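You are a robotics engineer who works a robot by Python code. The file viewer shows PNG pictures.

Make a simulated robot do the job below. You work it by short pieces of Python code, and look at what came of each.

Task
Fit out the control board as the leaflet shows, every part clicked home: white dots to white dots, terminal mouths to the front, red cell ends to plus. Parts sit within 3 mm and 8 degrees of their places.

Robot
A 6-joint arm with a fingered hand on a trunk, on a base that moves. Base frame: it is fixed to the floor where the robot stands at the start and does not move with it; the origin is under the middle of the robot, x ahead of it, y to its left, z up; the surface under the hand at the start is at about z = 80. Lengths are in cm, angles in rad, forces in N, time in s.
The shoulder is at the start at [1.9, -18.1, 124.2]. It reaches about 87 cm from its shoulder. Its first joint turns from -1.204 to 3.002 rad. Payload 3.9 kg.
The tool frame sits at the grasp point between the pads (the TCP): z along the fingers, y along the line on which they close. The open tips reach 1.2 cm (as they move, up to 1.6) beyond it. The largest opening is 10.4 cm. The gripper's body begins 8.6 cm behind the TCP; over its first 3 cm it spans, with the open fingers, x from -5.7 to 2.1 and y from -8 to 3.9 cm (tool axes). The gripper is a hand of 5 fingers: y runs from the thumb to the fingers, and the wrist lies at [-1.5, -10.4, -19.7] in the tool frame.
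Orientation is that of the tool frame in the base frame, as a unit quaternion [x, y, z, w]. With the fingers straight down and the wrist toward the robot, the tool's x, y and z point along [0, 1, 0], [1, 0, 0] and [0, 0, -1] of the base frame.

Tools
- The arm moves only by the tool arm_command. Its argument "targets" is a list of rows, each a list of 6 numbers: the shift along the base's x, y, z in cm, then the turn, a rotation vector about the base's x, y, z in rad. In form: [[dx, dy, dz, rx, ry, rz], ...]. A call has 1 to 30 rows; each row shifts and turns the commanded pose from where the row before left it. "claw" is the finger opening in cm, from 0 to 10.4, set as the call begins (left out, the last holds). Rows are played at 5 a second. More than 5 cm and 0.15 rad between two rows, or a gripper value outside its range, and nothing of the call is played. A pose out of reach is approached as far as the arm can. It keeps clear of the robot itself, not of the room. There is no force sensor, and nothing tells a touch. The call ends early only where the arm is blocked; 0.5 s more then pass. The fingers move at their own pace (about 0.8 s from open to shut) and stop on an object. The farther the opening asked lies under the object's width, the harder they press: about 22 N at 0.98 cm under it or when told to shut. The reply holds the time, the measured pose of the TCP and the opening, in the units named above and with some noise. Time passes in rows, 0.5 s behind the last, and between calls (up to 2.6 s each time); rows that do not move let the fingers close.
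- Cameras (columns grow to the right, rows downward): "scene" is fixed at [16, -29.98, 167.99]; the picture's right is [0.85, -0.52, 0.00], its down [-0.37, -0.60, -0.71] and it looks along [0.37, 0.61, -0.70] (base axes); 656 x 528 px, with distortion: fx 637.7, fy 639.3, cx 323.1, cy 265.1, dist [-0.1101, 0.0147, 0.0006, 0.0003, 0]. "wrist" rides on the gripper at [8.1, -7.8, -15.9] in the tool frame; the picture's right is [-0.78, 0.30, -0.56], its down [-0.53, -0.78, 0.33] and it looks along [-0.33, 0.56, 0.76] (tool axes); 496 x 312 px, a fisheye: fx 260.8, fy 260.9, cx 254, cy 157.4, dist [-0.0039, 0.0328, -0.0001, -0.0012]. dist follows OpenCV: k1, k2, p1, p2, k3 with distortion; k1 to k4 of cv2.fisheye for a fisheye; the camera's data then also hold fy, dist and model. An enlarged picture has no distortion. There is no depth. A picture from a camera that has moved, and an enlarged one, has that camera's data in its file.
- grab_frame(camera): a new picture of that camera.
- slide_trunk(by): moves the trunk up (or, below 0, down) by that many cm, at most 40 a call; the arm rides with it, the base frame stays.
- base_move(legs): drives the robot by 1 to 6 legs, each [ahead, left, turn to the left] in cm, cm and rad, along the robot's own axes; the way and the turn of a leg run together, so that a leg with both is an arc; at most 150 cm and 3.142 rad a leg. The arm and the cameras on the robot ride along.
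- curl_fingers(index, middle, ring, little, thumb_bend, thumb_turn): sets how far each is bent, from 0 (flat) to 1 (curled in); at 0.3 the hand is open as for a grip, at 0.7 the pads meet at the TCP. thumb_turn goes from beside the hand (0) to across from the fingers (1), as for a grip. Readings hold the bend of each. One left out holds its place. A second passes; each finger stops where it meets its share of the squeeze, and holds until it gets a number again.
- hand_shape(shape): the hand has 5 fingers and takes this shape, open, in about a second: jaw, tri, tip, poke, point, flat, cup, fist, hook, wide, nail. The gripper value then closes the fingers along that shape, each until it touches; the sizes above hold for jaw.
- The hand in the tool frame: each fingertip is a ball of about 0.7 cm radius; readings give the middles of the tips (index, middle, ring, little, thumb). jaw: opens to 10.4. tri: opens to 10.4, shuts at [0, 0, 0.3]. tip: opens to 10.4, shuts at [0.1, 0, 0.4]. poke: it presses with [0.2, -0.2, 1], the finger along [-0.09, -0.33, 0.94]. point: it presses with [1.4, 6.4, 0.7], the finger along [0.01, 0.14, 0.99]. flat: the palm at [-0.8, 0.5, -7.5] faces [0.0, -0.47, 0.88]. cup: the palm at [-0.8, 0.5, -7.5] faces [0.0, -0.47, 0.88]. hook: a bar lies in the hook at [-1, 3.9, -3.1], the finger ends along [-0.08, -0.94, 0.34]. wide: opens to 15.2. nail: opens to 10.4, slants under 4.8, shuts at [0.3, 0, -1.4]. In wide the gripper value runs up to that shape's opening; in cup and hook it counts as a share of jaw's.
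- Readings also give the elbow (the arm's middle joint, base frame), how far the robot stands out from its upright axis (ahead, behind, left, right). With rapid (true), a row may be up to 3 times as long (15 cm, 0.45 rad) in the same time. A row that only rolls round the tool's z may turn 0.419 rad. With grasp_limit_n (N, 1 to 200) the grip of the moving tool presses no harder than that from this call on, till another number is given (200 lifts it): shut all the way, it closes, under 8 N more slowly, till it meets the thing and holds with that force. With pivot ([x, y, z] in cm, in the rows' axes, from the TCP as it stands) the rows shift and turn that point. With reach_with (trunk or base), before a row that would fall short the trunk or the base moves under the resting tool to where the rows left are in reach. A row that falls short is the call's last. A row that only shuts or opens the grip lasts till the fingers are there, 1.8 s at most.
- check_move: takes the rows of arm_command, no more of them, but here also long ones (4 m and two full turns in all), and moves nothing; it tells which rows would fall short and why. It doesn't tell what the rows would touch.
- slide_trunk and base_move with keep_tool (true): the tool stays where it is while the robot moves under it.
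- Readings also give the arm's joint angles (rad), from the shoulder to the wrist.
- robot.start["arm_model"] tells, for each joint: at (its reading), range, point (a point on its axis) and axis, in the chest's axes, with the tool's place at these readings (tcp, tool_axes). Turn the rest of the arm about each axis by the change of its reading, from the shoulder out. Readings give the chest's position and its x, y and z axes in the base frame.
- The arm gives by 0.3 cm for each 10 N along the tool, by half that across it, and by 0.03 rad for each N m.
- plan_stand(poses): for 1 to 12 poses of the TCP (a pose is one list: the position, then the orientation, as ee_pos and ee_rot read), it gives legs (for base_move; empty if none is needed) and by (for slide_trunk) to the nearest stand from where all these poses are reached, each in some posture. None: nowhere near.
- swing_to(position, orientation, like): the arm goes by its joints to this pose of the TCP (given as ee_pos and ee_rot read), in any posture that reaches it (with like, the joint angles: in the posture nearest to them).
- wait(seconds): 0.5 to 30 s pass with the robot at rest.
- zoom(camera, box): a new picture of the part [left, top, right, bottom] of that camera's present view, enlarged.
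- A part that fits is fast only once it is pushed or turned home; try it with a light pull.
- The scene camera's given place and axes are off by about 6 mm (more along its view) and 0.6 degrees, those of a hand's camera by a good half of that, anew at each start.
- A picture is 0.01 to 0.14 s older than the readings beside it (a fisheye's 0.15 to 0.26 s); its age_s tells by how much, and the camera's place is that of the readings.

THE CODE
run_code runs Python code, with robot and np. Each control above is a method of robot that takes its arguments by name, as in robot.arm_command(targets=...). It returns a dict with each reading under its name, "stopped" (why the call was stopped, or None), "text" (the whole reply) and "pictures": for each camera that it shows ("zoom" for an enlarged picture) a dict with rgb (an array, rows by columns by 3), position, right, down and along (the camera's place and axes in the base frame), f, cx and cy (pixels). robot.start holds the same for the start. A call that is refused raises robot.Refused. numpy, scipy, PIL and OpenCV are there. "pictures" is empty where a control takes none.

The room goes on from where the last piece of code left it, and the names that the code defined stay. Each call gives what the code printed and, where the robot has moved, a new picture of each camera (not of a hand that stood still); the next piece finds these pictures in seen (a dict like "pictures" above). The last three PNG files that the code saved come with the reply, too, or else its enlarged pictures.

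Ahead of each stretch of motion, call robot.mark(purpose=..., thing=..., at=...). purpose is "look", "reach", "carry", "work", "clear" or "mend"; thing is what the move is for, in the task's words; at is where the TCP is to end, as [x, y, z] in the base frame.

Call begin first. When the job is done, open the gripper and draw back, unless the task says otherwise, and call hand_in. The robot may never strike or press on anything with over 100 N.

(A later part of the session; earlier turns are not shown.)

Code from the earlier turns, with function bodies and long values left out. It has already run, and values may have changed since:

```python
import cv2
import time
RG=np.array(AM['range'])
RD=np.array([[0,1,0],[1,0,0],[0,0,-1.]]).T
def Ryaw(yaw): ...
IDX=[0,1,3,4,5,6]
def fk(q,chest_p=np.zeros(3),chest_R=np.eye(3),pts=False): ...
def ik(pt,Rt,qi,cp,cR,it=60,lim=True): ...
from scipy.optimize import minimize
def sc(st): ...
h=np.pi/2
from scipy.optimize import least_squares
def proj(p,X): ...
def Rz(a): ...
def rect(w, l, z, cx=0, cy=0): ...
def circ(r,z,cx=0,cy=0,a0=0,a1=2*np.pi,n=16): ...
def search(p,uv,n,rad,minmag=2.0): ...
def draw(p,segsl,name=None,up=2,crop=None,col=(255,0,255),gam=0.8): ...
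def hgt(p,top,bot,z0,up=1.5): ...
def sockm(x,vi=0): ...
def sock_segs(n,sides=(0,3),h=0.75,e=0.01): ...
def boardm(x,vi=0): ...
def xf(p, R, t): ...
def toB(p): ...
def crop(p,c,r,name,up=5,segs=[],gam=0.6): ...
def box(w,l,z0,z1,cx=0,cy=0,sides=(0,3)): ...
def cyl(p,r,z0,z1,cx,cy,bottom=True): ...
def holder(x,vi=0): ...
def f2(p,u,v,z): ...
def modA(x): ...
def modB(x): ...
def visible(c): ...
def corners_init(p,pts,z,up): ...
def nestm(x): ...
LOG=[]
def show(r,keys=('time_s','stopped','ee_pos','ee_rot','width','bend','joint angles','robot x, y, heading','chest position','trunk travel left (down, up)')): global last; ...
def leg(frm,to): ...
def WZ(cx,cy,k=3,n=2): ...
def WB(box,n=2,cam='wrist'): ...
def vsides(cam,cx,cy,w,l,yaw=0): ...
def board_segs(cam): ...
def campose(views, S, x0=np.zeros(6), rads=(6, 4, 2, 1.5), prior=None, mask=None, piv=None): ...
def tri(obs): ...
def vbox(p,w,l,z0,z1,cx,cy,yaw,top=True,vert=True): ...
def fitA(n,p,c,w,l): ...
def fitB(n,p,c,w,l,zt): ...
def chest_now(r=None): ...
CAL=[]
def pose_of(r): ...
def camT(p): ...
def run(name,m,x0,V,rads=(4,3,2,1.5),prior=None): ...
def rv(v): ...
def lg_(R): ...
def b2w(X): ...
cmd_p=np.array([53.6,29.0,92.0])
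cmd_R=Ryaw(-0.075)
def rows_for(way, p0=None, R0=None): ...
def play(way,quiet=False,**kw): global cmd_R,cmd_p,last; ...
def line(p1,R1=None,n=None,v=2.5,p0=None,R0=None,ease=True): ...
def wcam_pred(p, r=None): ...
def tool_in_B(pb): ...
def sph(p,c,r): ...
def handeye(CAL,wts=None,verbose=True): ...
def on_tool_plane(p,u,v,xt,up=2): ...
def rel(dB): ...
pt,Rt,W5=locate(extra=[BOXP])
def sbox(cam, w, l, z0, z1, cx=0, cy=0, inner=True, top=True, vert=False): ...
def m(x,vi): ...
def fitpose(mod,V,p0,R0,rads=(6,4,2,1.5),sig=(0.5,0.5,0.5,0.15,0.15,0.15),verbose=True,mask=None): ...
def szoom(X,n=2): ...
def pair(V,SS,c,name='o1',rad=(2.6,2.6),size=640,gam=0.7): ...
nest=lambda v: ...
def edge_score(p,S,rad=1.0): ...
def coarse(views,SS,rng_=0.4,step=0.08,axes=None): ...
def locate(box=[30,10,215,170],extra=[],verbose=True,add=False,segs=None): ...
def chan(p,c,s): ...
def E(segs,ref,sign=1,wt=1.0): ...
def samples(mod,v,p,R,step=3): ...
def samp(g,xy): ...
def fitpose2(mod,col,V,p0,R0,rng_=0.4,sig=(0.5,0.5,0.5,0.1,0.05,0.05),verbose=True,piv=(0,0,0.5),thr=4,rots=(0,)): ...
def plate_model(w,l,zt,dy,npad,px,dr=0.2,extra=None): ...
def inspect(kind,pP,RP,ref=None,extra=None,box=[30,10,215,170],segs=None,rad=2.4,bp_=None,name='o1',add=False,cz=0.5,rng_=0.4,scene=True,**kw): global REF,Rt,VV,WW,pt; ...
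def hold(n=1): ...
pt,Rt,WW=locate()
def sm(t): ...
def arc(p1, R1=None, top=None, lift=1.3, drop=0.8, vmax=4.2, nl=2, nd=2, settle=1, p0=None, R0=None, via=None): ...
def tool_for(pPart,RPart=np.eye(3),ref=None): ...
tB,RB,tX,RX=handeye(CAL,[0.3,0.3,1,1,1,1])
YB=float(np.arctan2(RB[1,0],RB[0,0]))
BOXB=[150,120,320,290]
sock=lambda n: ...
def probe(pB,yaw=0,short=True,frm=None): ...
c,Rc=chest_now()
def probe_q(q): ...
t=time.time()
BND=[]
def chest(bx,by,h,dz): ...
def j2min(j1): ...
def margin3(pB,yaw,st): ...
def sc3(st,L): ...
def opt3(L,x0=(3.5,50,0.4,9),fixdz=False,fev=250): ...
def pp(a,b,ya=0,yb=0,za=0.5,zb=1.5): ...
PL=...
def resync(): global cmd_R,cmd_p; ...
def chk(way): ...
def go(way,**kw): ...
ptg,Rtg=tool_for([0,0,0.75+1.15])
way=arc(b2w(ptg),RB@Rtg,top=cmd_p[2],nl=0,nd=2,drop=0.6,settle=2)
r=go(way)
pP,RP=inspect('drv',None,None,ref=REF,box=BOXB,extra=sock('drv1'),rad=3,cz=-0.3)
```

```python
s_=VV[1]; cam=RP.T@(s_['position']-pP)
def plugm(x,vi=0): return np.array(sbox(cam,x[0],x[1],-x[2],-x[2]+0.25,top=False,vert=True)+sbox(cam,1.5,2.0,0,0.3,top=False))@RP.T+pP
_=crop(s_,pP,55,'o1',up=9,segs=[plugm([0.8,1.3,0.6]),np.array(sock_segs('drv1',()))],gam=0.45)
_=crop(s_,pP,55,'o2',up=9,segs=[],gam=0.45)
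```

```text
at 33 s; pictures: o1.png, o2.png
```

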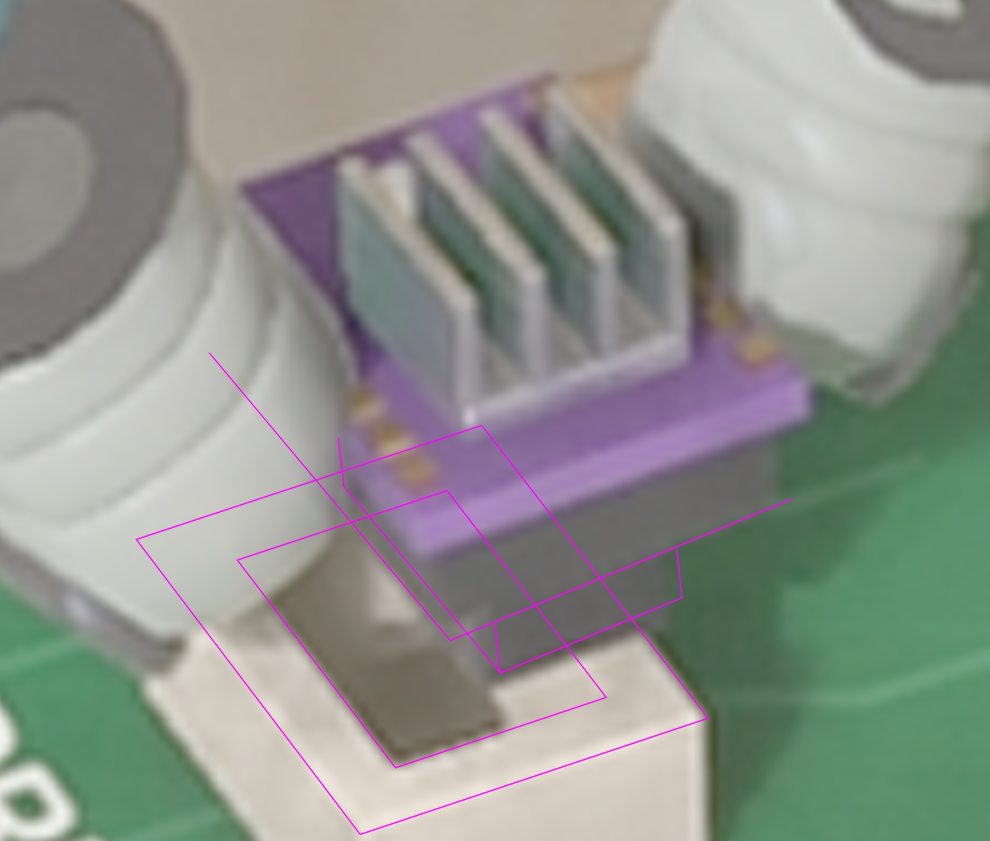

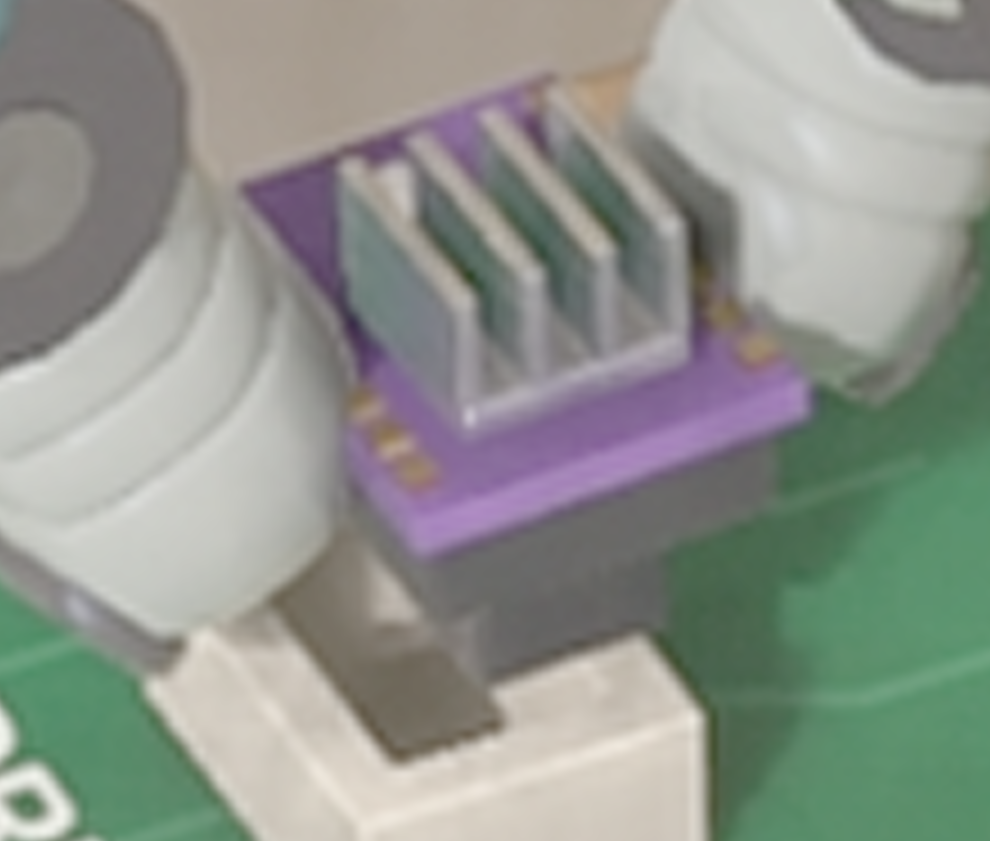

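```python
def E(segs,ref,sign=1,wt=1.0,ch=None): return [(np.array(s),np.array(ref,float),sign,wt,ch) for s in segs]
def samples(mod,col,v,p,R,step=3):
    L_=mod(R.T@(v['position']-p)); sc=v['f']/((p-v['position'])@v['along']); out=[]
    for ch in set(e[4] for e in L_):
        X=[];T=[];Rf=[];Sg=[];Wt=[]
        for s,ref,sg,wt,c_ in L_:
            if c_!=ch: continue
            a,b=proj(v,s@R.T+p); l=np.linalg.norm(b-a); m=max(1,int((l-4)/step))
            for t in (np.linspace(2.5/l,1-2.5/l,m) if m>1 else [0.5]):
                X.append(s[0]*(1-t)+s[1]*t); T.append(s[1]-s[0]); Rf.append(ref); Sg.append(sg); Wt.append(wt)
        X,T,Rf,Sg,Wt=map(np.array,(X,T,Rf,Sg,Wt))
        uv=proj(v,X@R.T+p); tg=proj(v,(X+T*0.01)@R.T+p)-uv; tg/=np.linalg.norm(tg,axis=1)[:,None]; n=np.c_[tg[:,1],-tg[:,0]]
        n*=(np.sign(np.sum((proj(v,Rf@R.T+p)-uv)*n,1))*Sg)[:,None]
        out.append((v,ch or col,X,n,Wt,sc))
    return out
def fitpose2(mod,col,V,p0,R0,rng_=0.4,sig=(0.5,0.5,0.5,0.1,0.03,0.04),verbose=True,piv=(0,0,0.5),thr=4,rots=(0,)):
    p0=np.array(p0,float); piv=np.array(piv,float); D=[d for v in V for d in samples(mod,col,v,p0,R0)]
    tot={id(v):sum(d[4].sum() for d in D if d[0] is v) for v in V}
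    def pose(x): R=rv(x[3:])@R0; return p0+R0@piv+x[:3]-R@piv,R
    def score(x,dcm):
        p,R=pose(x); s=0
        for v,ch,X,n,W,sc in D:
            d=max(1.0,dcm*sc); g=chan(v,ch,round(d*0.5,1)); uv=proj(v,X@R.T+p)
            s+=np.sum(W*np.tanh((samp(g,uv+n*d)-samp(g,uv-n*d))/(thr*3)))/tot[id(v)]
        return s
    x=np.zeros(6)
    if rng_>0:
        g=np.arange(-rng_,rng_+1e-6,0.1); c=[(score(np.r_[a,b,cc,rr,0,0],0.07),a,b,cc,rr) for a in g for b in g for cc in g for rr in rots]
        c.sort(reverse=True); best=None
        for cand in c[:4]:
            xx=np.r_[cand[1:],0,0]
            for dcm in(0.07,0.035):
                r=minimize(lambda y:-score(y,dcm)+0.01*np.sum((y/np.array(sig))**2),xx,method='Nelder-Mead',options=dict(maxfev=400,initial_simplex=xx+np.r_[np.zeros((1,6)),np.eye(6)*dcm*0.7])); xx=r.x
            if best is None or r.fun<best[0]: best=(r.fun,xx)
        x=best[1]
    for rad in(3,2,1.5):
        p,R=pose(x); obs=[]
        for v,ch,X,n,W,sc in D:
            uv=proj(v,X@R.T+p); ts=np.arange(-rad-1,rad+1.01,0.25); g=chan(v,ch,0.8)
            pr=samp(g,uv[:,None]+n[:,None]*ts[None,:,None]); d=pr[:,4:]-pr[:,:-4]; tt=ts[2:-2]
            k=np.argmax(d,1); i=np.arange(len(k)); kk=np.clip(k,2,len(tt)-3); a,b,c_=d[i,kk-2],d[i,kk],d[i,kk+2]
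            off=np.clip(0.5*(a-c_)/np.minimum(a-2*b+c_,-1e-6),-1,1)*0.5
            H,Wd=g.shape; ok=(k==kk)&(b>thr*0.4)&(uv[:,0]>3)&(uv[:,0]<Wd-4)&(uv[:,1]>3)&(uv[:,1]<H-4)
            obs.append((v,X[ok],(uv+n*(tt[kk]+off)[:,None])[ok],n[ok],(np.sqrt(W*np.minimum(b.clip(0)/thr/1.5,1)))[ok],ok.mean()))
        def res(x,pr=True):
            p,R=pose(x); r=[np.sum((proj(v,X@R.T+p)-q)*n,1)*w for v,X,q,n,w,_ in obs if len(X)]
            return np.concatenate(r+([np.tile(x/np.array(sig)*0.5,8)] if pr else []))
        s=least_squares(res,x,loss='cauchy',f_scale=0.7); x=s.x
    p,R=pose(x); r=res(x,False); sd=np.sqrt(np.diag(np.linalg.inv(s.jac.T@s.jac)))*0.7
    if verbose: print('part',p,'rot',lg_(R),'| seen',[round(float(o[5]),2) for o in obs],'med',round(float(np.median(abs(r))),2),'sd',sd)
    SS=[np.array([e[0] for e in mod(R.T@(v['position']-p))])@R.T+p for v in V]
    return p,R,SS
def under(cam,hw,hl,pw,pl,ph):
    # black header and plug, seen only from afar (scene camera)
    if np.linalg.norm(cam)<40: return []
    S=[]
    for s in sbox(cam,pw,pl,-ph,-ph+0.22,top=False,vert=True): S+=E([s],(0,0,-ph+0.2),1,2,'black')
    if hw:
        sy=np.sign(cam[1]); sx=np.sign(cam[0])
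        S+=E([np.array([[-sx*hw/2,sy*hl/2,0],[-sx*hw/2,sy*hl/2,0.3]]),np.array([[-sx*hw/2,sy*hl/2,0],[-sx*(hw/2-0.3),sy*hl/2,0]])],(0,0,0.2),1,2,'black')
    return S
def plate_model(w,l,zt,dy,npad,px,plug=None,dr=0.2):
    def f(cam):
        S=E(sbox(cam,w,l,zt-0.16,zt,inner=False,vert=True),(0,0,zt-0.08))+E(circ(dr,zt+0.04,0,dy,n=10),(0,dy,zt+0.04),-1,2 if np.linalg.norm(cam)<40 else 0.5)
        for k in range(npad):
            for s in(-1,1):
                y=(k-(npad-1)/2)*0.254; S+=E(rect(0.15,0.15,zt+0.02,s*px,y),(s*px,y,zt+0.02),-1,0.7 if np.linalg.norm(cam)<40 else 0.3)
        if plug: S+=under(cam,w-0.2,l-0.2,*plug)
        return S
    return f
MODEL={'drv0':(plate_model(1.7,2.2,0.66,0.655,8,0.718),'purple'),'drv':(plate_model(1.7,2.2,0.66,0.655,8,0.718,(0.8,1.3,0.6)),'purple')}
for ph in(0.55,0.6,0.65,0.7):
    p_,R_,SS=fitpose2(plate_model(1.7,2.2,0.66,0.655,8,0.718,(0.8,1.3,ph)),'purple',VV,pP,RP,rng_=0.1)
p_,R_,SS=fitpose2(plate_model(1.7,2.2,0.66,0.655,8,0.718,(0.8,1.3,0.65)),'purple',VV,pP,RP,rng_=0.1)
pair(VV,[[S] for S in SS],p_+[0,0,.3],rad=(1.6,1.6),gam=0.5)
```

```text
part [ 0.339 -0.054  1.682] rot [-0.003 -0.062  0.033] | seen [0.4, 0.44, 0.12] med 0.2 sd [0.004 0.003 0.006 0.003 0.004 0.002]
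part [ 0.341 -0.055  1.68 ] rot [-0.002 -0.063  0.034] | seen [0.4, 0.43, 0.24] med 0.2 sd [0.004 0.003 0.006 0.003 0.004 0.002]
part [ 0.341 -0.057  1.678] rot [-0.003 -0.062  0.033] | seen [0.41, 0.43, 0.59] med 0.21 sd [0.004 0.003 0.006 0.003 0.004 0.002]
part [ 0.336 -0.053  1.685] rot [-0.003 -0.06   0.033] | seen [0.4, 0.45, 0.65] med 0.22 sd [0.004 0.003 0.005 0.003 0.004 0.002]
part [ 0.341 -0.057  1.678] rot [-0.003 -0.062  0.033] | seen [0.41, 0.43, 0.59] med 0.21 sd [0.004 0.003 0.006 0.003 0.004 0.002]
at 33 s; pictures: o1.png
```

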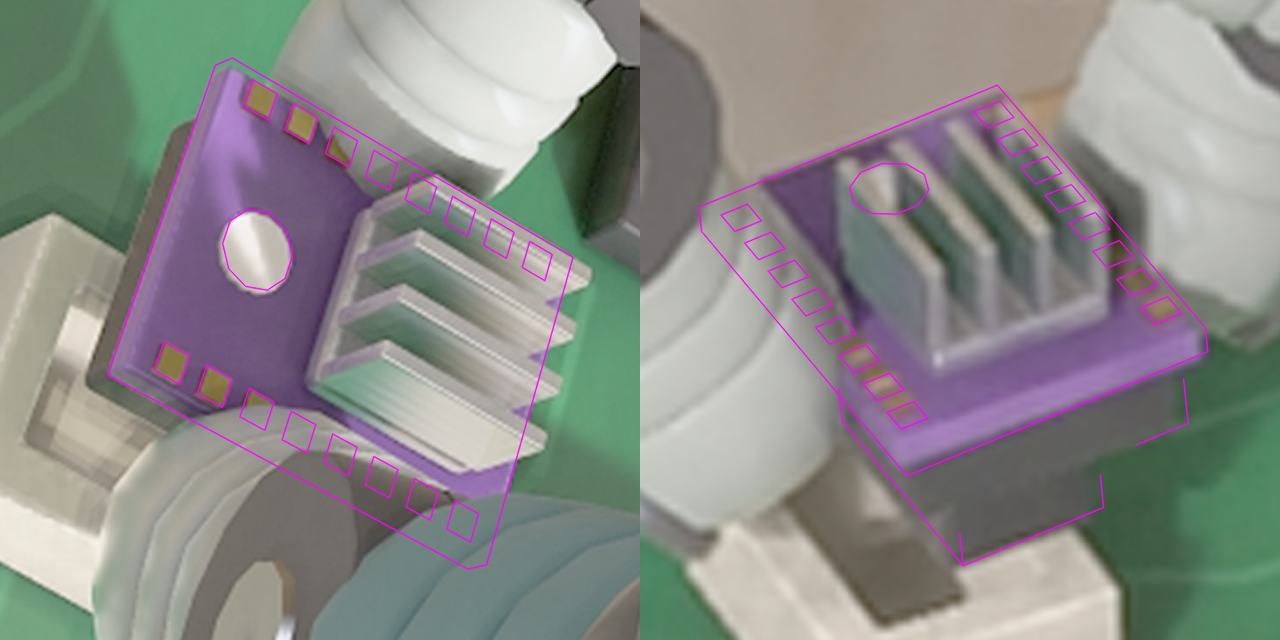

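```python
def fitdims(make,col,d0,sets,dsig=0.15,thr=4,rads=(5,3,2,1.5),psig=(0.3,0.3,0.3,0.05,0.03,0.04)):
    # sets: list of (views,p,R); fits shared sizes and one pose per set
    d0=np.array(d0,float); nd=len(d0); x=np.r_[d0,np.zeros(6*len(sets))]
    def pose(x,k): y=x[nd+6*k:nd+6*k+6]; return sets[k][1]+y[:3],rv(y[3:])@sets[k][2]
    for rad in rads:
        obs=[]
        for k,(V,p0,R0) in enumerate(sets):
            p,R=pose(x,k)
            for v in V:
                cam=R0.T@(v['position']-p0); L_=make(x[:nd])(cam); I=[];T=[];Q=[];N=[];W=[]
                for j,(s,ref,sg,wt,ch) in enumerate(L_):
                    a,b=proj(v,s@R.T+p); l=np.linalg.norm(b-a); m=max(1,int((l-4)/3)); t=np.linspace(2.5/l,1-2.5/l,m) if m>1 else np.array([0.5])
                    uv=proj(v,(s[0]*(1-t[:,None])+s[1]*t[:,None])@R.T+p); tg=(b-a)/l; n=np.array([tg[1],-tg[0]]); n=n*np.sign((proj(v,ref@R.T+p)[0]-uv[0])@n)*sg
                    ts=np.arange(-rad-1,rad+1.01,0.25); pr=samp(chan(v,ch or col,0.8),uv[:,None]+n*ts[None,:,None]); d=pr[:,4:]-pr[:,:-4]; tt=ts[2:-2]
                    kk=np.argmax(d,1); b_=d.max(1); ok=(kk>1)&(kk<len(tt)-2)&(b_>thr*0.4)
                    for i in np.where(ok)[0]: I.append(j);T.append(t[i]);Q.append(uv[i]+n*tt[kk[i]]);N.append(n);W.append(np.sqrt(wt*min(b_[i]/thr/1.5,1)))
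                obs.append((k,v,cam,len(L_),np.array(I),np.array(T)[:,None],np.array(Q),np.array(N),np.array(W)))
        def res(x):
            r=[]; f=make(x[:nd])
            for k,v,cam,nl,I,T,Q,N,W in obs:
                S=np.array([e[0] for e in f(cam)]); p,R=pose(x,k)
                if len(S)!=nl: r.append(np.zeros(len(I))); continue
                r.append(np.sum((proj(v,(S[I,0]*(1-T)+S[I,1]*T)@R.T+p)-Q)*N,1)*W)
            return np.concatenate(r+[np.tile(np.r_[(x[:nd]-d0)/dsig,x[nd:]/np.tile(psig,len(sets))]*0.5,4)])
        x=least_squares(res,x,loss='cauchy',f_scale=max(0.7,rad/3),max_nfev=12).x
    print('dims',x[:nd])
    for k in range(len(sets)): p,R=pose(x,k); print('  pose',p,lg_(R))
    return x[:nd],[pose(x,k) for k in range(len(sets))]
def plate2(d,npad=8,plug=True,dr=0.2):
    w,l,zt,th,dy,px,hw,hl,pw,pl,ph=d
    def f(cam):
        near=np.linalg.norm(cam)<40
        S=E(sbox(cam,w,l,zt-th,zt,inner=False,vert=True),(0,0,zt-0.08))+E(circ(dr+0.01,zt+0.03,0,dy,n=10),(0,dy,zt+0.03),-1,2 if near else 0.5)
        for k in range(npad):
            for s in(-1,1):
                y=(k-(npad-1)/2)*0.254; S+=E(rect(0.15,0.15,zt+0.02,s*px,y),(s*px,y,zt+0.02),-1,0.7 if near else 0.3)
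        if plug: S+=under(cam,hw,hl,pw,pl,ph)
        return S
    return f
dd,PS=fitdims(lambda d:plate2(np.r_[d[:2],0.66,d[2:]]),'purple',[1.62,2.12,0.16,0.655,0.7,1.42,1.92,0.8,1.3,0.67],[(VV,p_,R_),([W5[1]],np.array([-8.61,-31.58,-0.29]),np.eye(3))])
DRV=np.r_[dd[:2],0.66,dd[2:]]
MODEL={'drv':(plate2(DRV),'purple'),'drv0':(plate2(DRV,plug=False),'purple')}
pP,RP,SS=fitpose2(*MODEL['drv'],VV,*PS[0],rng_=0)
pair(VV,[[S] for S in SS],pP+[0,0,.3],rad=(1.6,1.6),gam=0.5)
REF=(Rt.T@(pP-pt),Rt.T@RP)
```

```text
dims [1.642 2.164 0.19  0.657 0.71  1.42  1.92  0.907 1.274 0.694]
  pose [ 0.345 -0.065  1.696] [-0.023 -0.079  0.042]
  pose [ -8.684 -31.498  -0.123] [ 0.013 -0.014  0.006]
part [ 0.346 -0.065  1.696] rot [-0.023 -0.081  0.043] | seen [0.46, 0.42, 0.61] med 0.3 sd [0.004 0.003 0.006 0.003 0.004 0.002]
at 33 s; pictures: o1.png
```

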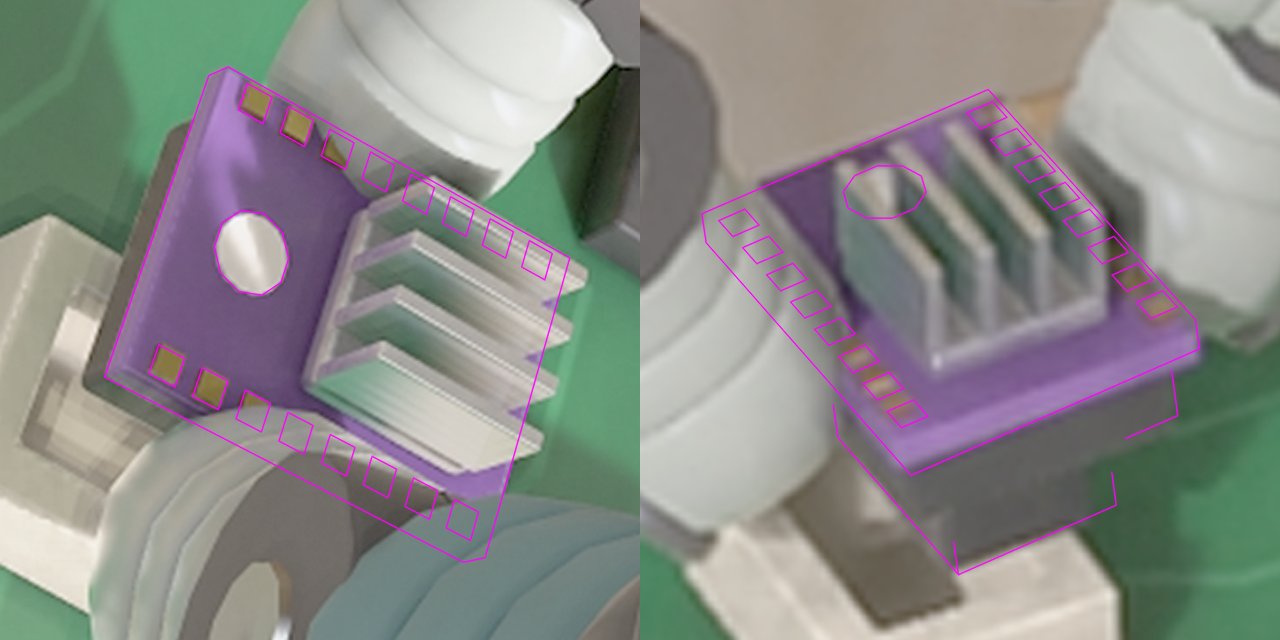

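```python
def under(cam,hw,hl,pw,pl,ph):
    if np.linalg.norm(cam)<40: return []
    return E(sbox(cam,pw,pl,-ph,-ph+0.22,top=False,vert=False),(0,0,-ph+0.2),1,1.5,'black')
DRV=[1.65,2.15,0.66,0.17,0.657,0.712,1.45,1.95,0.8,1.3,0.68]
MODEL={'drv':(plate2(DRV),'purple'),'drv0':(plate2(DRV,plug=False),'purple')}
pP,RP,SS=fitpose2(*MODEL['drv'],VV,[0.335,-0.055,1.68],rv([0,-0.055,0.033]),rng_=0)
REF=(Rt.T@(pP-pt),Rt.T@RP)
def corr(pT,RT=np.eye(3),gain=1.0):
    # commanded pose that brings the part from (pP,RP) to (pT,RT)
    dR=RT@RP.T; ptn=np.array(pT,float)+dR@(pt-pP)
    return cmd_p+RB@(ptn-pt)*gain, rv(RB@lg_(dR)*gain)@cmd_R
p1,R1=corr([0,0,1.65]); print(p1-cmd_p,lg_(R1@cmd_R.T))
e0=np.array(last['ee_pos']); q0_=np.array(last['joint angles'])
r=go(line(p1,R1,n=2)+[(p1,R1)])
print('moved',np.array(r['ee_pos'])-e0,np.array(r['joint angles'])-q0_)
pP,RP=inspect('drv',None,None,ref=REF,box=BOXB,extra=sock('drv1'),rad=2.2,cz=-0.1,rng_=0.2)
```

```text
part [ 0.335 -0.066  1.7  ] rot [-0.041 -0.066  0.036] | seen [0.42, 0.42, 0.92] med 0.36 sd [0.004 0.003 0.006 0.003 0.004 0.002]
[-0.284  0.061 -0.045] [ 0.046  0.063 -0.036]
t 33.4 rows 3 ee [64.72 59.85 84.25] ee-cmd [0.169 0.008 0.005] [ 0.002 -0.    -0.005] w 1.38 tips [0.11, 1.3, 0.38] [-0.03, -1.41, 0.29] chest z 133.75
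moved [-0.27  0.07  0.18] [ 0.021  0.011  0.     0.007  0.084 -0.064  0.   ]
fit [-0.107  0.012  0.146  0.003  0.014 -0.011] (554, 0.23, 0.83) | tool in B [0.017 0.056 2.407] by reading [-0.092  0.068  2.551]
part [0.014 0.056 1.714] rot [ 0.004  0.004 -0.013] | seen [0.39, 0.4, 0.83] med 0.36 sd [0.005 0.003 0.007 0.004 0.006 0.004]
in tool [-0.015  0.001  0.693] [-0.017 -0.001  0.027]
at 33 s; pictures: scene, wrist, o1.png
```

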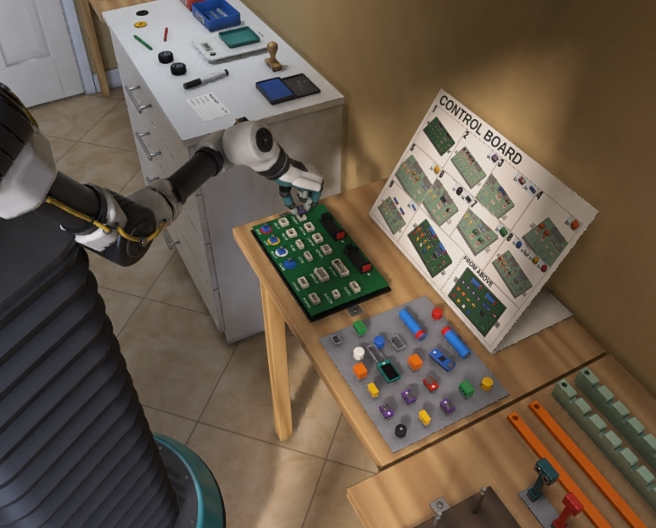

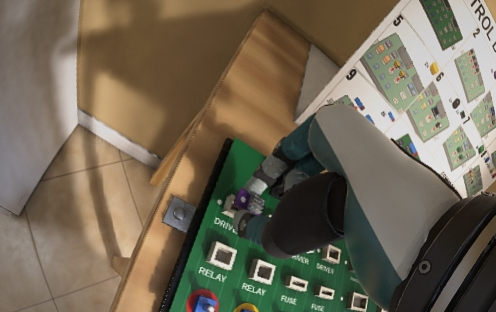

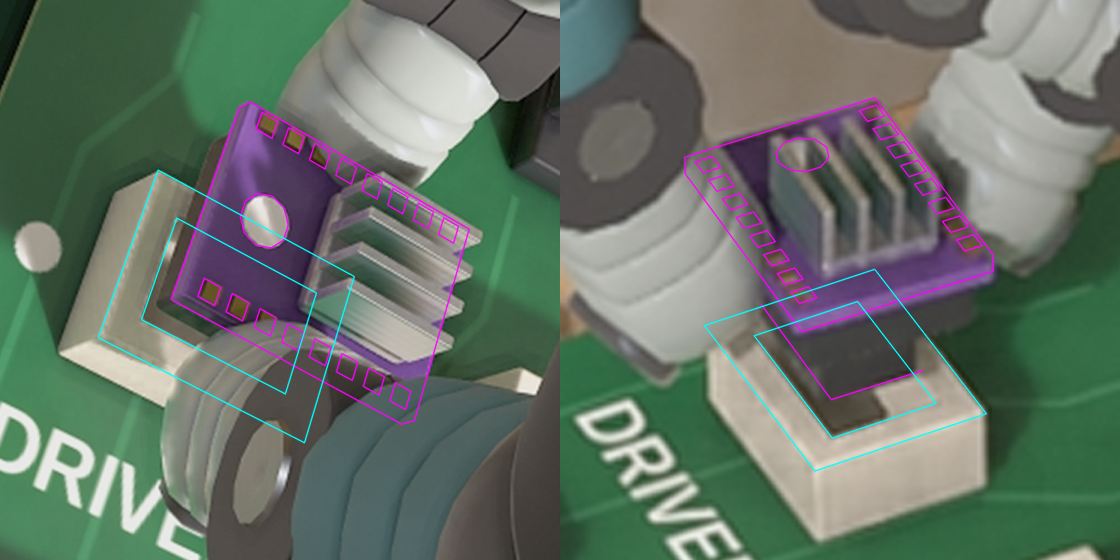

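```python
HP=np.array([(228,215),(228,236),(260,256),(275,263),(305,260),(340,246),(345,278),(380,320),(500,320),(500,185),(460,185),(388,125),(347,100),(312,102),(280,131),(257,157),(240,177),(227,192)],np.float32)
def fish(p,X):
    X=np.atleast_2d(X)-p['position']; x,y,z=X@p['right'],X@p['down'],X@p['along']; r=np.hypot(x,y); th=np.arctan2(r,z)
    td=th*(1-0.0039*th**2+0.0328*th**4-0.0001*th**6-0.0012*th**8); return np.c_[254+260.8*td*x/r,157.4+260.9*td*y/r]
HM=np.zeros((330,520),np.uint8); cv2.fillPoly(HM,[HP.astype(np.int32)],1)
def free(p,X):
    uv=fish(p,X); u=np.clip(uv[:,0],0,519).astype(int); v=np.clip(uv[:,1],0,329).astype(int); return HM[v,u]==0
def split(S,n=2):
    S=np.array(S); return np.concatenate([np.stack([S[:,0]+(S[:,1]-S[:,0])*i/n,S[:,0]+(S[:,1]-S[:,0])*(i+1)/n],1) for i in range(n)])
def locate(box=[30,10,215,170],extra=[],verbose=True,add=False,segs=None):
    wa=WB(box); w=wcam_pred(wa); S=board_segs(w['position']) if segs is None else np.array(segs(w))
    S2=split(S,3); d=coarse([w],[S2[free(w,S2[:,0])&free(w,S2[:,1])]])
    e,R=pose_of(last); piv=RB.T@(e-tB)
    (R_,t_),x,info,sd=campose([w],S,np.r_[d,0,0,0],rads=(4,3,2,1.5),piv=piv,prior=lambda x:np.tile(x/np.array([.3,.3,.3,.003,.003,.003])*0.4,6),mask=lambda vi,uv,X:free(w,X))
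    out=[xf(wcam_pred(v),R_,t_) for v in [wa]+[WB(b) for b in extra]]
    if add: CAL.append((LOG[-1],wa,out[0]))
    pt,Rt=tool_in_B(out[0])
    if verbose: print('fit',x,info,'| tool in B',pt,lg_(Rt@RD.T),'by reading',piv)
    return pt,Rt,out
BOXB=[170,160,345,312]
pP,RP=inspect('drv',None,None,ref=REF,box=BOXB,extra=sock('drv1'),rad=2.2,cz=-0.1,rng_=0.1)
```

```text
fit [-0.107  0.01   0.138  0.003  0.014 -0.01 ] (550, 0.18, 0.96) | tool in B [0.017 0.059 2.415] [ 0.021  0.005 -0.04 ] by reading [-0.092  0.068  2.551]
part [0.009 0.057 1.717] rot [ 0.003  0.011 -0.015] | seen [0.37, 0.41, 0.92] med 0.42 sd [0.006 0.004 0.007 0.004 0.006 0.004]
in tool [-0.017 -0.004  0.697] [-0.018  0.006  0.024]
at 33 s; pictures: o1.png
```

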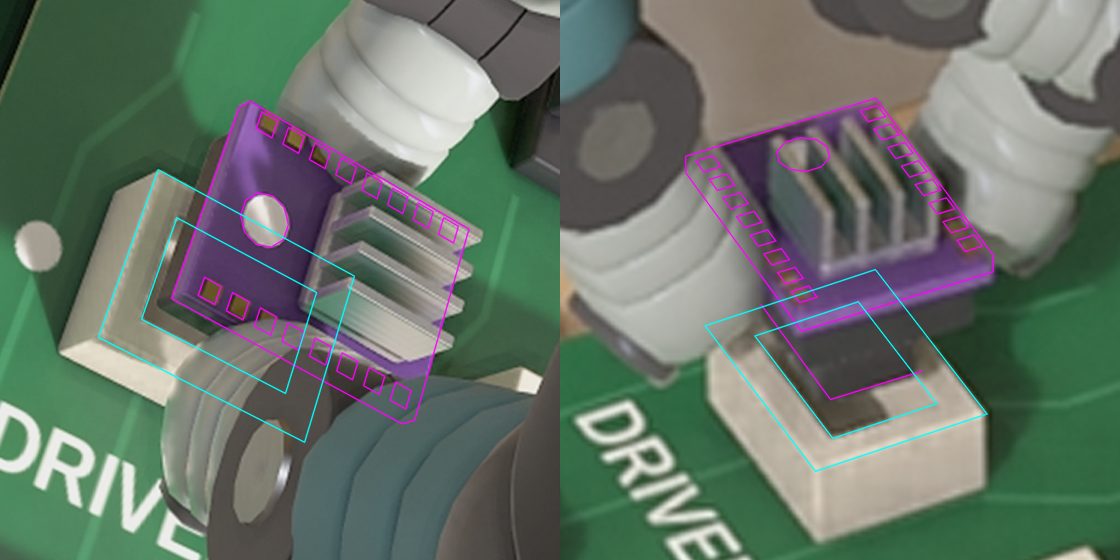

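```python
robot.mark(purpose='carry',thing='driver',at=b2w([0,0,1.45]).round(1).tolist())
e0=np.array(last['ee_pos'])
p1=rel([-0.005,-0.055,-0.62])
r=go([(rel([-0.005,-0.055,-0.15]),cmd_R),(rel([-0.005,-0.055,-0.4]),cmd_R),(p1,cmd_R),(p1,cmd_R)])
print('moved',np.array(r['ee_pos'])-e0)
pP,RP=inspect('drv0',None,None,ref=REF,box=BOXB,extra=sock('drv1'),rad=2.2,cz=0.1,rng_=0.3)
```

```text
t 34.5 rows 4 ee [64.43 59.87 83.58] ee-cmd [-0.112  0.082 -0.045] [-0.002  0.004 -0.003] w 1.4 tips [0.11, 1.3, 0.38] [-0.03, -1.41, 0.29] chest z 133.75
moved [-0.29  0.02 -0.67]
fit [-0.322  0.124 -0.013 -0.004 -0.001 -0.001] (500, 0.21, 0.98) | tool in B [-0.06  -0.058  1.893] [ 0.022  0.024 -0.048] by reading [-0.382  0.066  1.881]
part [ 0.004 -0.049  1.312] rot [ 0.013 -0.041 -0.056] | seen [0.44, 0.3] med 0.24 sd [0.004 0.004 0.008 0.003 0.005 0.002]
in tool [-0.001  0.078  0.579] [-0.008 -0.066 -0.007]
at 35 s; pictures: scene, wrist, o1.png
```

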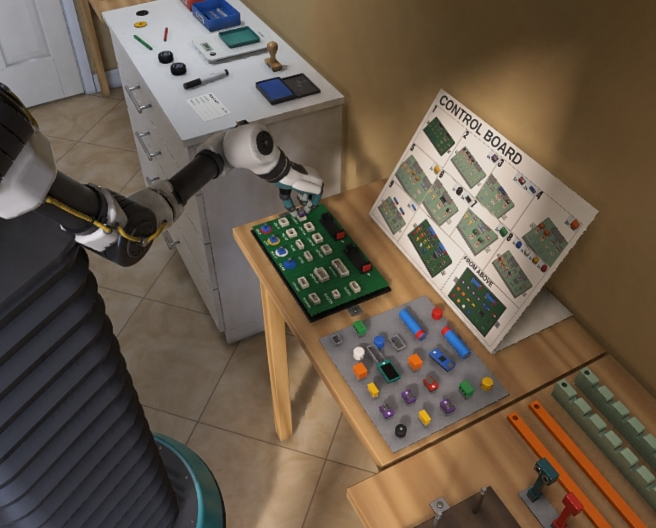

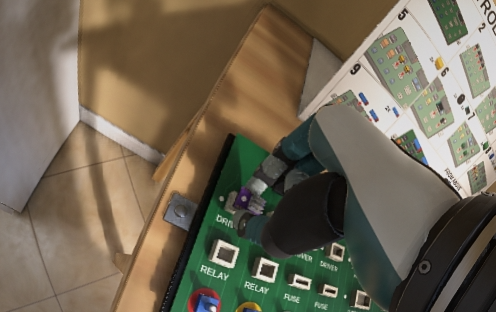

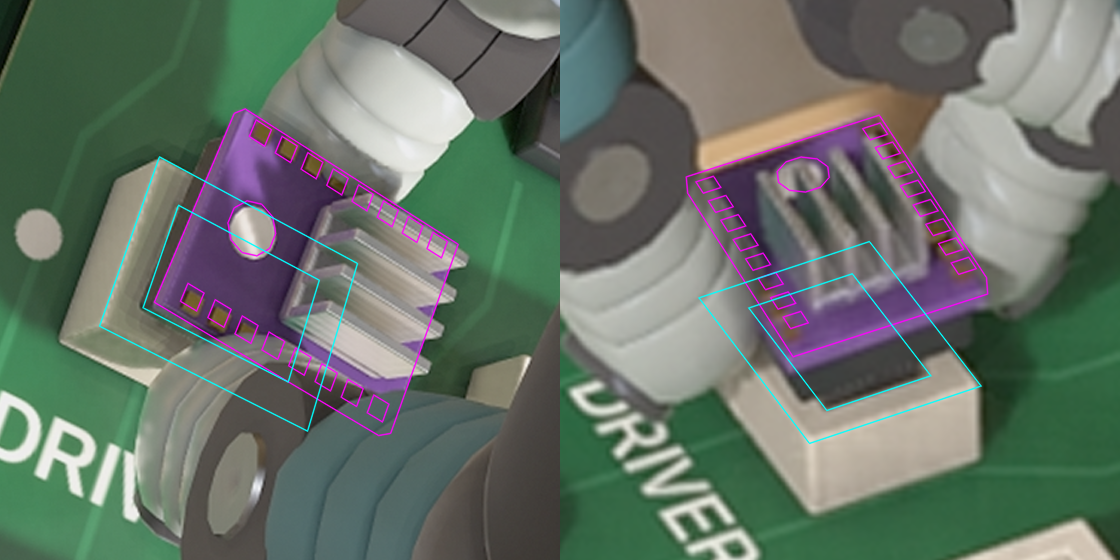

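```python
def rest(s=0.5,quiet=False):
    global last
    r=robot.wait(seconds=s); last=r; LOG.append({k:v for k,v in r.items() if k!='pictures'}); e,Rm=pose_of(r)
    if not quiet: print('t',r['time_s'],'ee',e,'ee-cmd',e-cmd_p,lg_(Rm@cmd_R.T),'w',r['width'],'tips',r['fingertips'][0],r['fingertips'][4])
    return r
print(last['joint angles'],last['chest position'])
rest(); print(last['joint angles'],last['chest position'])
REF0=(np.array([-0.015,0.0,0.70]),RD.T@rv([0,0,0.025]))
pP,RP=inspect('drv0',None,None,ref=REF0,box=BOXB,extra=sock('drv1'),rad=2.2,cz=0.1,rng_=0.3)
```

```text
[0.476, -0.148, 0.0, 1.021, -0.567, -1.03, 0.836] [0.84, 48.73, 133.75]
t 35.0 ee [64.43 59.9  83.57] ee-cmd [-0.112  0.112 -0.055] [-0.002  0.004 -0.003] w 1.4 tips [0.11, 1.3, 0.38] [-0.03, -1.41, 0.29]
[0.476, -0.148, 0.0, 1.021, -0.567, -1.03, 0.836] [0.86, 48.73, 133.75]
fit [-0.291  0.124  0.034 -0.004 -0.002 -0.001] (493, 0.2, 0.97) | tool in B [-0.093 -0.029  1.836] [ 0.023  0.025 -0.048] by reading [-0.385  0.095  1.871]
part [-0.025 -0.033  1.267] rot [ 0.016 -0.055 -0.048] | seen [0.47, 0.48] med 0.32 sd [0.004 0.003 0.007 0.003 0.005 0.002]
in tool [-0.013  0.083  0.566] [-0.004 -0.08   0.001]
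at 35 s; pictures: scene, wrist, o1.png
```

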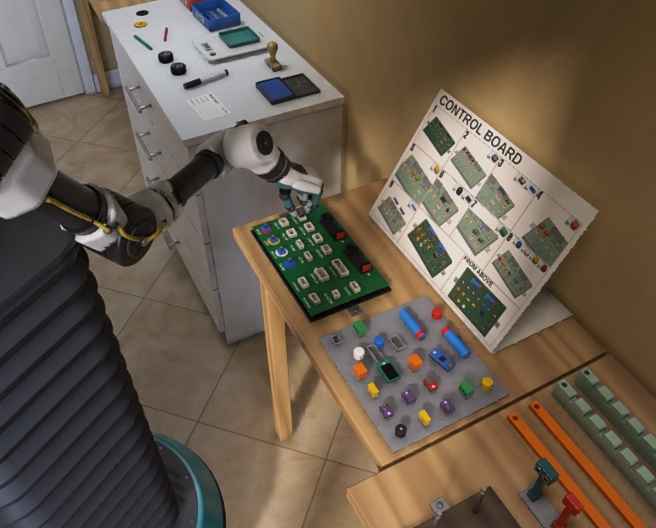

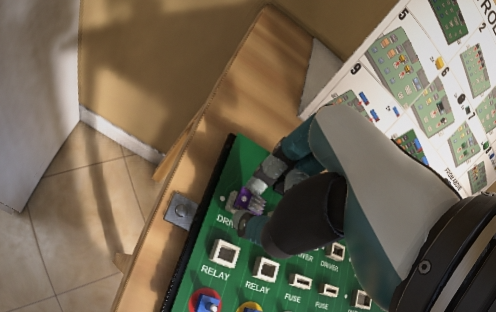

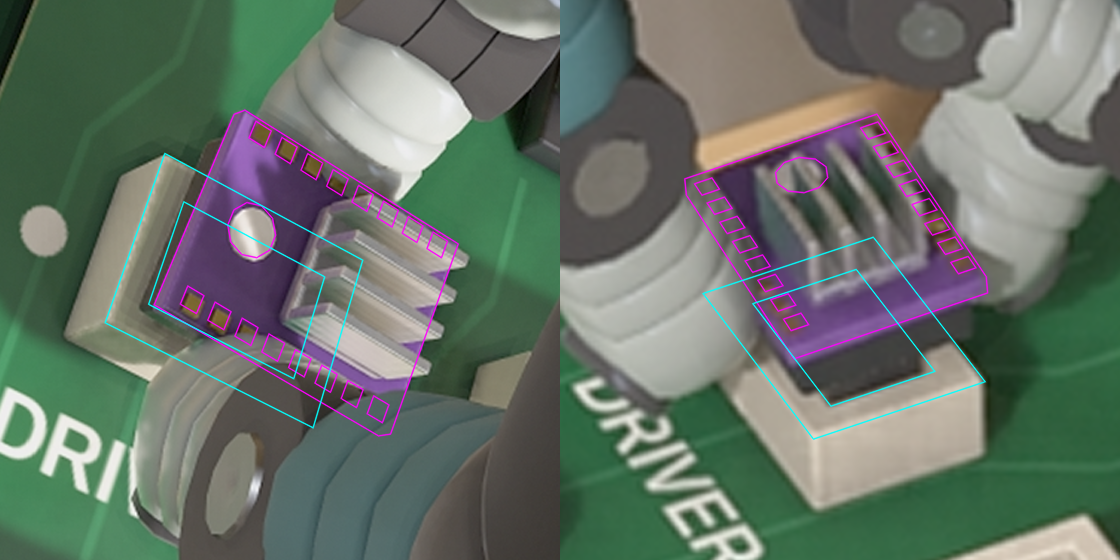

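```python
for ro in(-0.12,-0.2):
    p_,R_,SS=fitpose2(*MODEL['drv0'],VV,pP,rv([0,ro,-0.03]),rng_=0.2,sig=(.5,.5,.5,.1,.1,.05))
plug=lambda p,R: np.array(rect(0.8,1.3,-0.68))@R.T+p
print('plug tip',plug(p_,R_)[:,0])
pair(VV,[[S,np.array(sock_segs('drv1',())),plug(p_,R_)] for S in SS],p_+[0,0,.1],rad=(1.8,1.8),gam=0.5)
_=crop(VV[1],p_,55,'o2',up=9,segs=[],gam=0.45)
```

```text
part [-0.023 -0.031  1.266] rot [ 0.019 -0.059 -0.047] | seen [0.46, 0.51] med 0.34 sd [0.003 0.003 0.006 0.003 0.005 0.002]
part [-0.023 -0.033  1.266] rot [ 0.017 -0.057 -0.047] | seen [0.45, 0.5] med 0.33 sd [0.003 0.003 0.006 0.003 0.005 0.002]
plug tip [[-0.414 -0.652  0.553]
 [-0.352  0.646  0.576]
 [ 0.445  0.608  0.622]
 [ 0.384 -0.691  0.598]]
at 35 s; pictures: o1.png, o2.png
```

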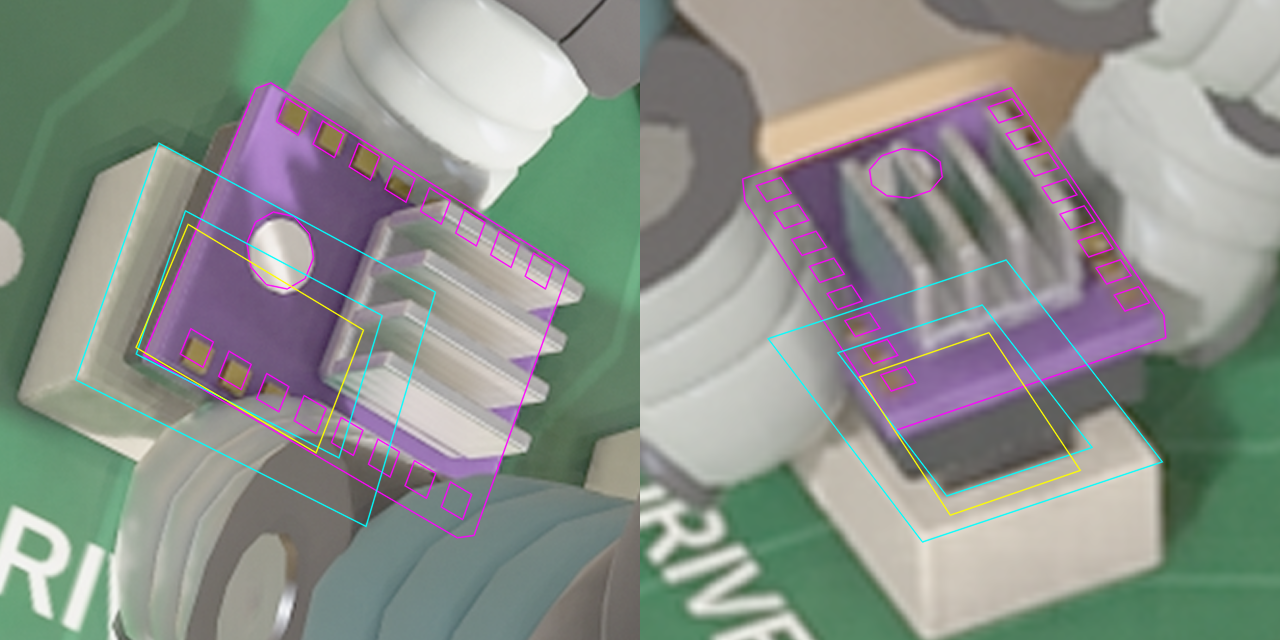

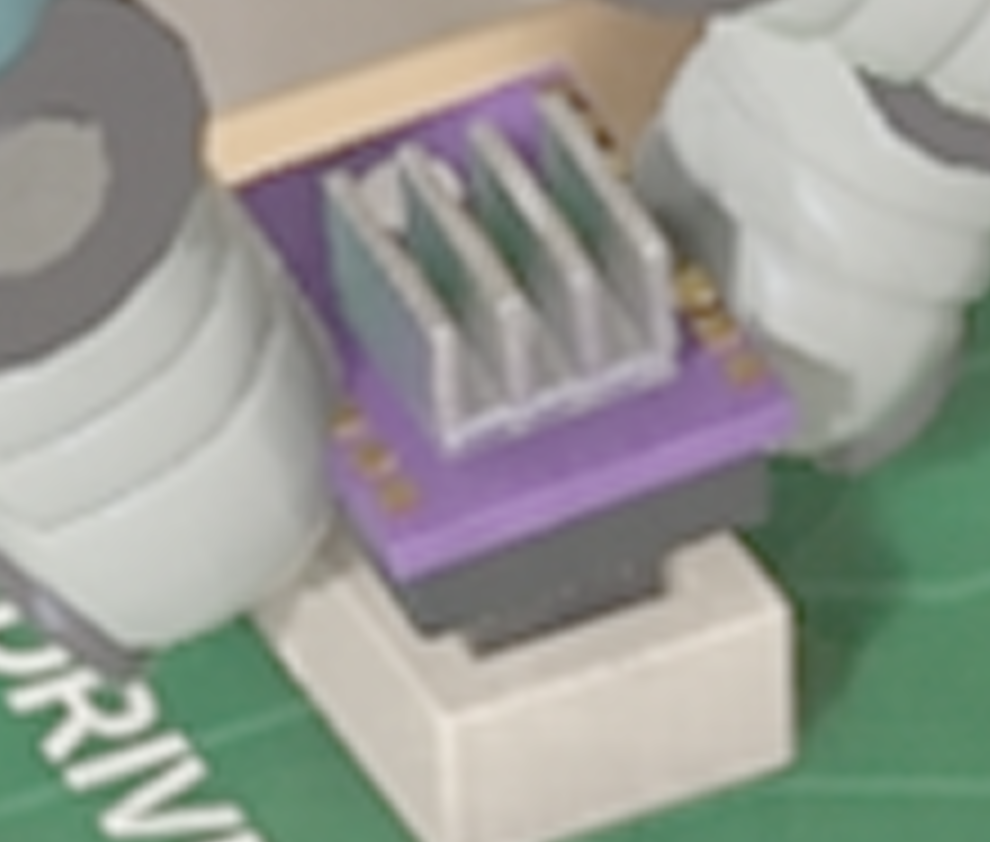

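```python
for i,lg in enumerate(LOG):
    if 'cmd' not in lg: continue
    c,Rc=chest_now(lg); q=np.array(lg['joint angles']); p,R=fk(q,c,Rc); e,Rm=pose_of(lg)
    cp_,cR_=lg['cmd']
    qc,er=ik(cp_+(p-e),cR_@Rm.T@R,q,c,Rc,lim=False)
    print(lg['time_s'],'q',q[IDX],'q-qcmd(mrad)',((q-qc)[IDX]*1000).round(1),'fk-ee',(p-e).round(2),'chest',c)
```

```text
18.6 q [-0.12   0.335  1.817  0.017 -1.112  0.536] q-qcmd(mrad) [-1.  -2.3 -0.6 -1.2  0.4  1.4] fk-ee [-0.01  0.08  0.33] chest [  0.56  48.94 133.71]
19.9 q [-0.108  0.302  1.726 -0.007 -1.033  0.522] q-qcmd(mrad) [ 2.8 -1.2  0.2  2.1 -6.6 -0.5] fk-ee [-0.03  0.08  0.15] chest [  0.56  48.94 133.71]
21.3 q [-0.106  0.305  1.731 -0.005 -1.038  0.522] q-qcmd(mrad) [-2.6 -1.3 10.7 -4.2 -6.3  3.2] fk-ee [0.07 0.14 0.32] chest [  0.43  49.07 133.8 ]
22.8 q [-0.108  0.298  1.712 -0.01  -1.021  0.522] q-qcmd(mrad) [ 2.3  0.1 -4.5  0.3 -1.1  1.8] fk-ee [-0.17  0.31  0.2 ] chest [  0.45  49.07 133.75]
23.9 q [-0.108  0.298  1.714 -0.01  -1.021  0.524] q-qcmd(mrad) [ 1.5  0.6 -3.2  0.6 -1.6  2.2] fk-ee [-0.12  0.36  0.27] chest [  0.44  49.07 133.75]
26.0 q [-0.108  0.3    1.721 -0.009 -1.028  0.524] q-qcmd(mrad) [ 5.6 -0.5 -9.3  0.4  0.5  0.6] fk-ee [-0.17  0.34  0.34] chest [  0.46  49.07 133.75]
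27.0 q [-0.108  0.3    1.719 -0.009 -1.028  0.524] q-qcmd(mrad) [ 6.3 -0.8 -9.9  0.3  0.5  0.3] fk-ee [-0.23  0.29  0.26] chest [  0.46  49.07 133.75]
29.9 q [ 0.293 -0.166  1.4   -0.45  -1.119  0.482] q-qcmd(mrad) [-302.   126.3  602.   255.7 -178.5 -324.9] fk-ee [-0.21  0.17  0.25] chest [  0.53  49.22 133.84]
32.6 q [ 0.457 -0.161  1.033 -0.648 -0.983  0.824] q-qcmd(mrad) [  3.9   3.6 -12.9   2.7  10.5   3. ] fk-ee [-0.14  0.16  0.3 ] chest [  0.93  48.79 133.79]
33.4 q [ 0.478 -0.15   1.04  -0.564 -1.047  0.824] q-qcmd(mrad) [ 5.3  1.9 -8.3  0.2  2.1  7.2] fk-ee [-0.23  0.03  0.13] chest [  0.86  48.72 133.75]
34.5 q [ 0.476 -0.148  1.021 -0.567 -1.03   0.836] q-qcmd(mrad) [ 1.7 -2.6 -3.6 -3.4 -4.7  4. ] fk-ee [-0.06 -0.03  0.14] chest [  0.84  48.73 133.75]
at 35 s; pictures: none, as the robot has not moved
```

```python
robot.mark(purpose='work',thing='driver',at=b2w([0,0,1.3]).round(1).tolist())
R1=rv(RB@np.array([-0.015,0.0,0.035]))@cmd_R
e0=np.array(last['ee_pos'])
r=go([(rel([0.15,0.0,-0.05]),R1),(rel([0.15,0,-0.3]),R1),(rel([0.15,0,-0.55]),R1)]); rest()
print('moved',np.array(last['ee_pos'])-e0)
pP,RP=inspect('drv0',None,None,ref=REF,box=BOXB,extra=sock('drv1'),rad=2.2,cz=0.1,rng_=0.3,sig=(.5,.5,.5,.1,.1,.05))
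```

```text
t 35.9 rows 3 ee [64.65 59.7  83.01] ee-cmd [-0.041 -0.077 -0.064] [ 0.003  0.002 -0.001] w 1.41 tips [0.12, 1.16, 0.26] [-0.03, -1.41, 0.29] chest z 133.89
t 36.4 ee [64.66 59.69 83.  ] ee-cmd [-0.031 -0.087 -0.074] [ 0.002  0.    -0.003] w 1.41 tips [0.12, 1.16, 0.26] [-0.03, -1.41, 0.29]
moved [ 0.23 -0.21 -0.57]
fit [-0.174 -0.065 -0.033 -0.004 -0.002 -0.001] (530, 0.2, 0.96) | tool in B [ 0.035 -0.032  1.334] [ 0.012  0.022 -0.013] by reading [-0.139 -0.096  1.301]
part [ 0.058 -0.025  0.83 ] rot [-0.014 -0.045  0.005] | seen [0.47, 0.45] med 0.41 sd [0.004 0.003 0.007 0.004 0.005 0.002]
in tool [0.001 0.034 0.504] [-0.025 -0.067  0.018]
at 36 s; pictures: scene, wrist, o1.png
```

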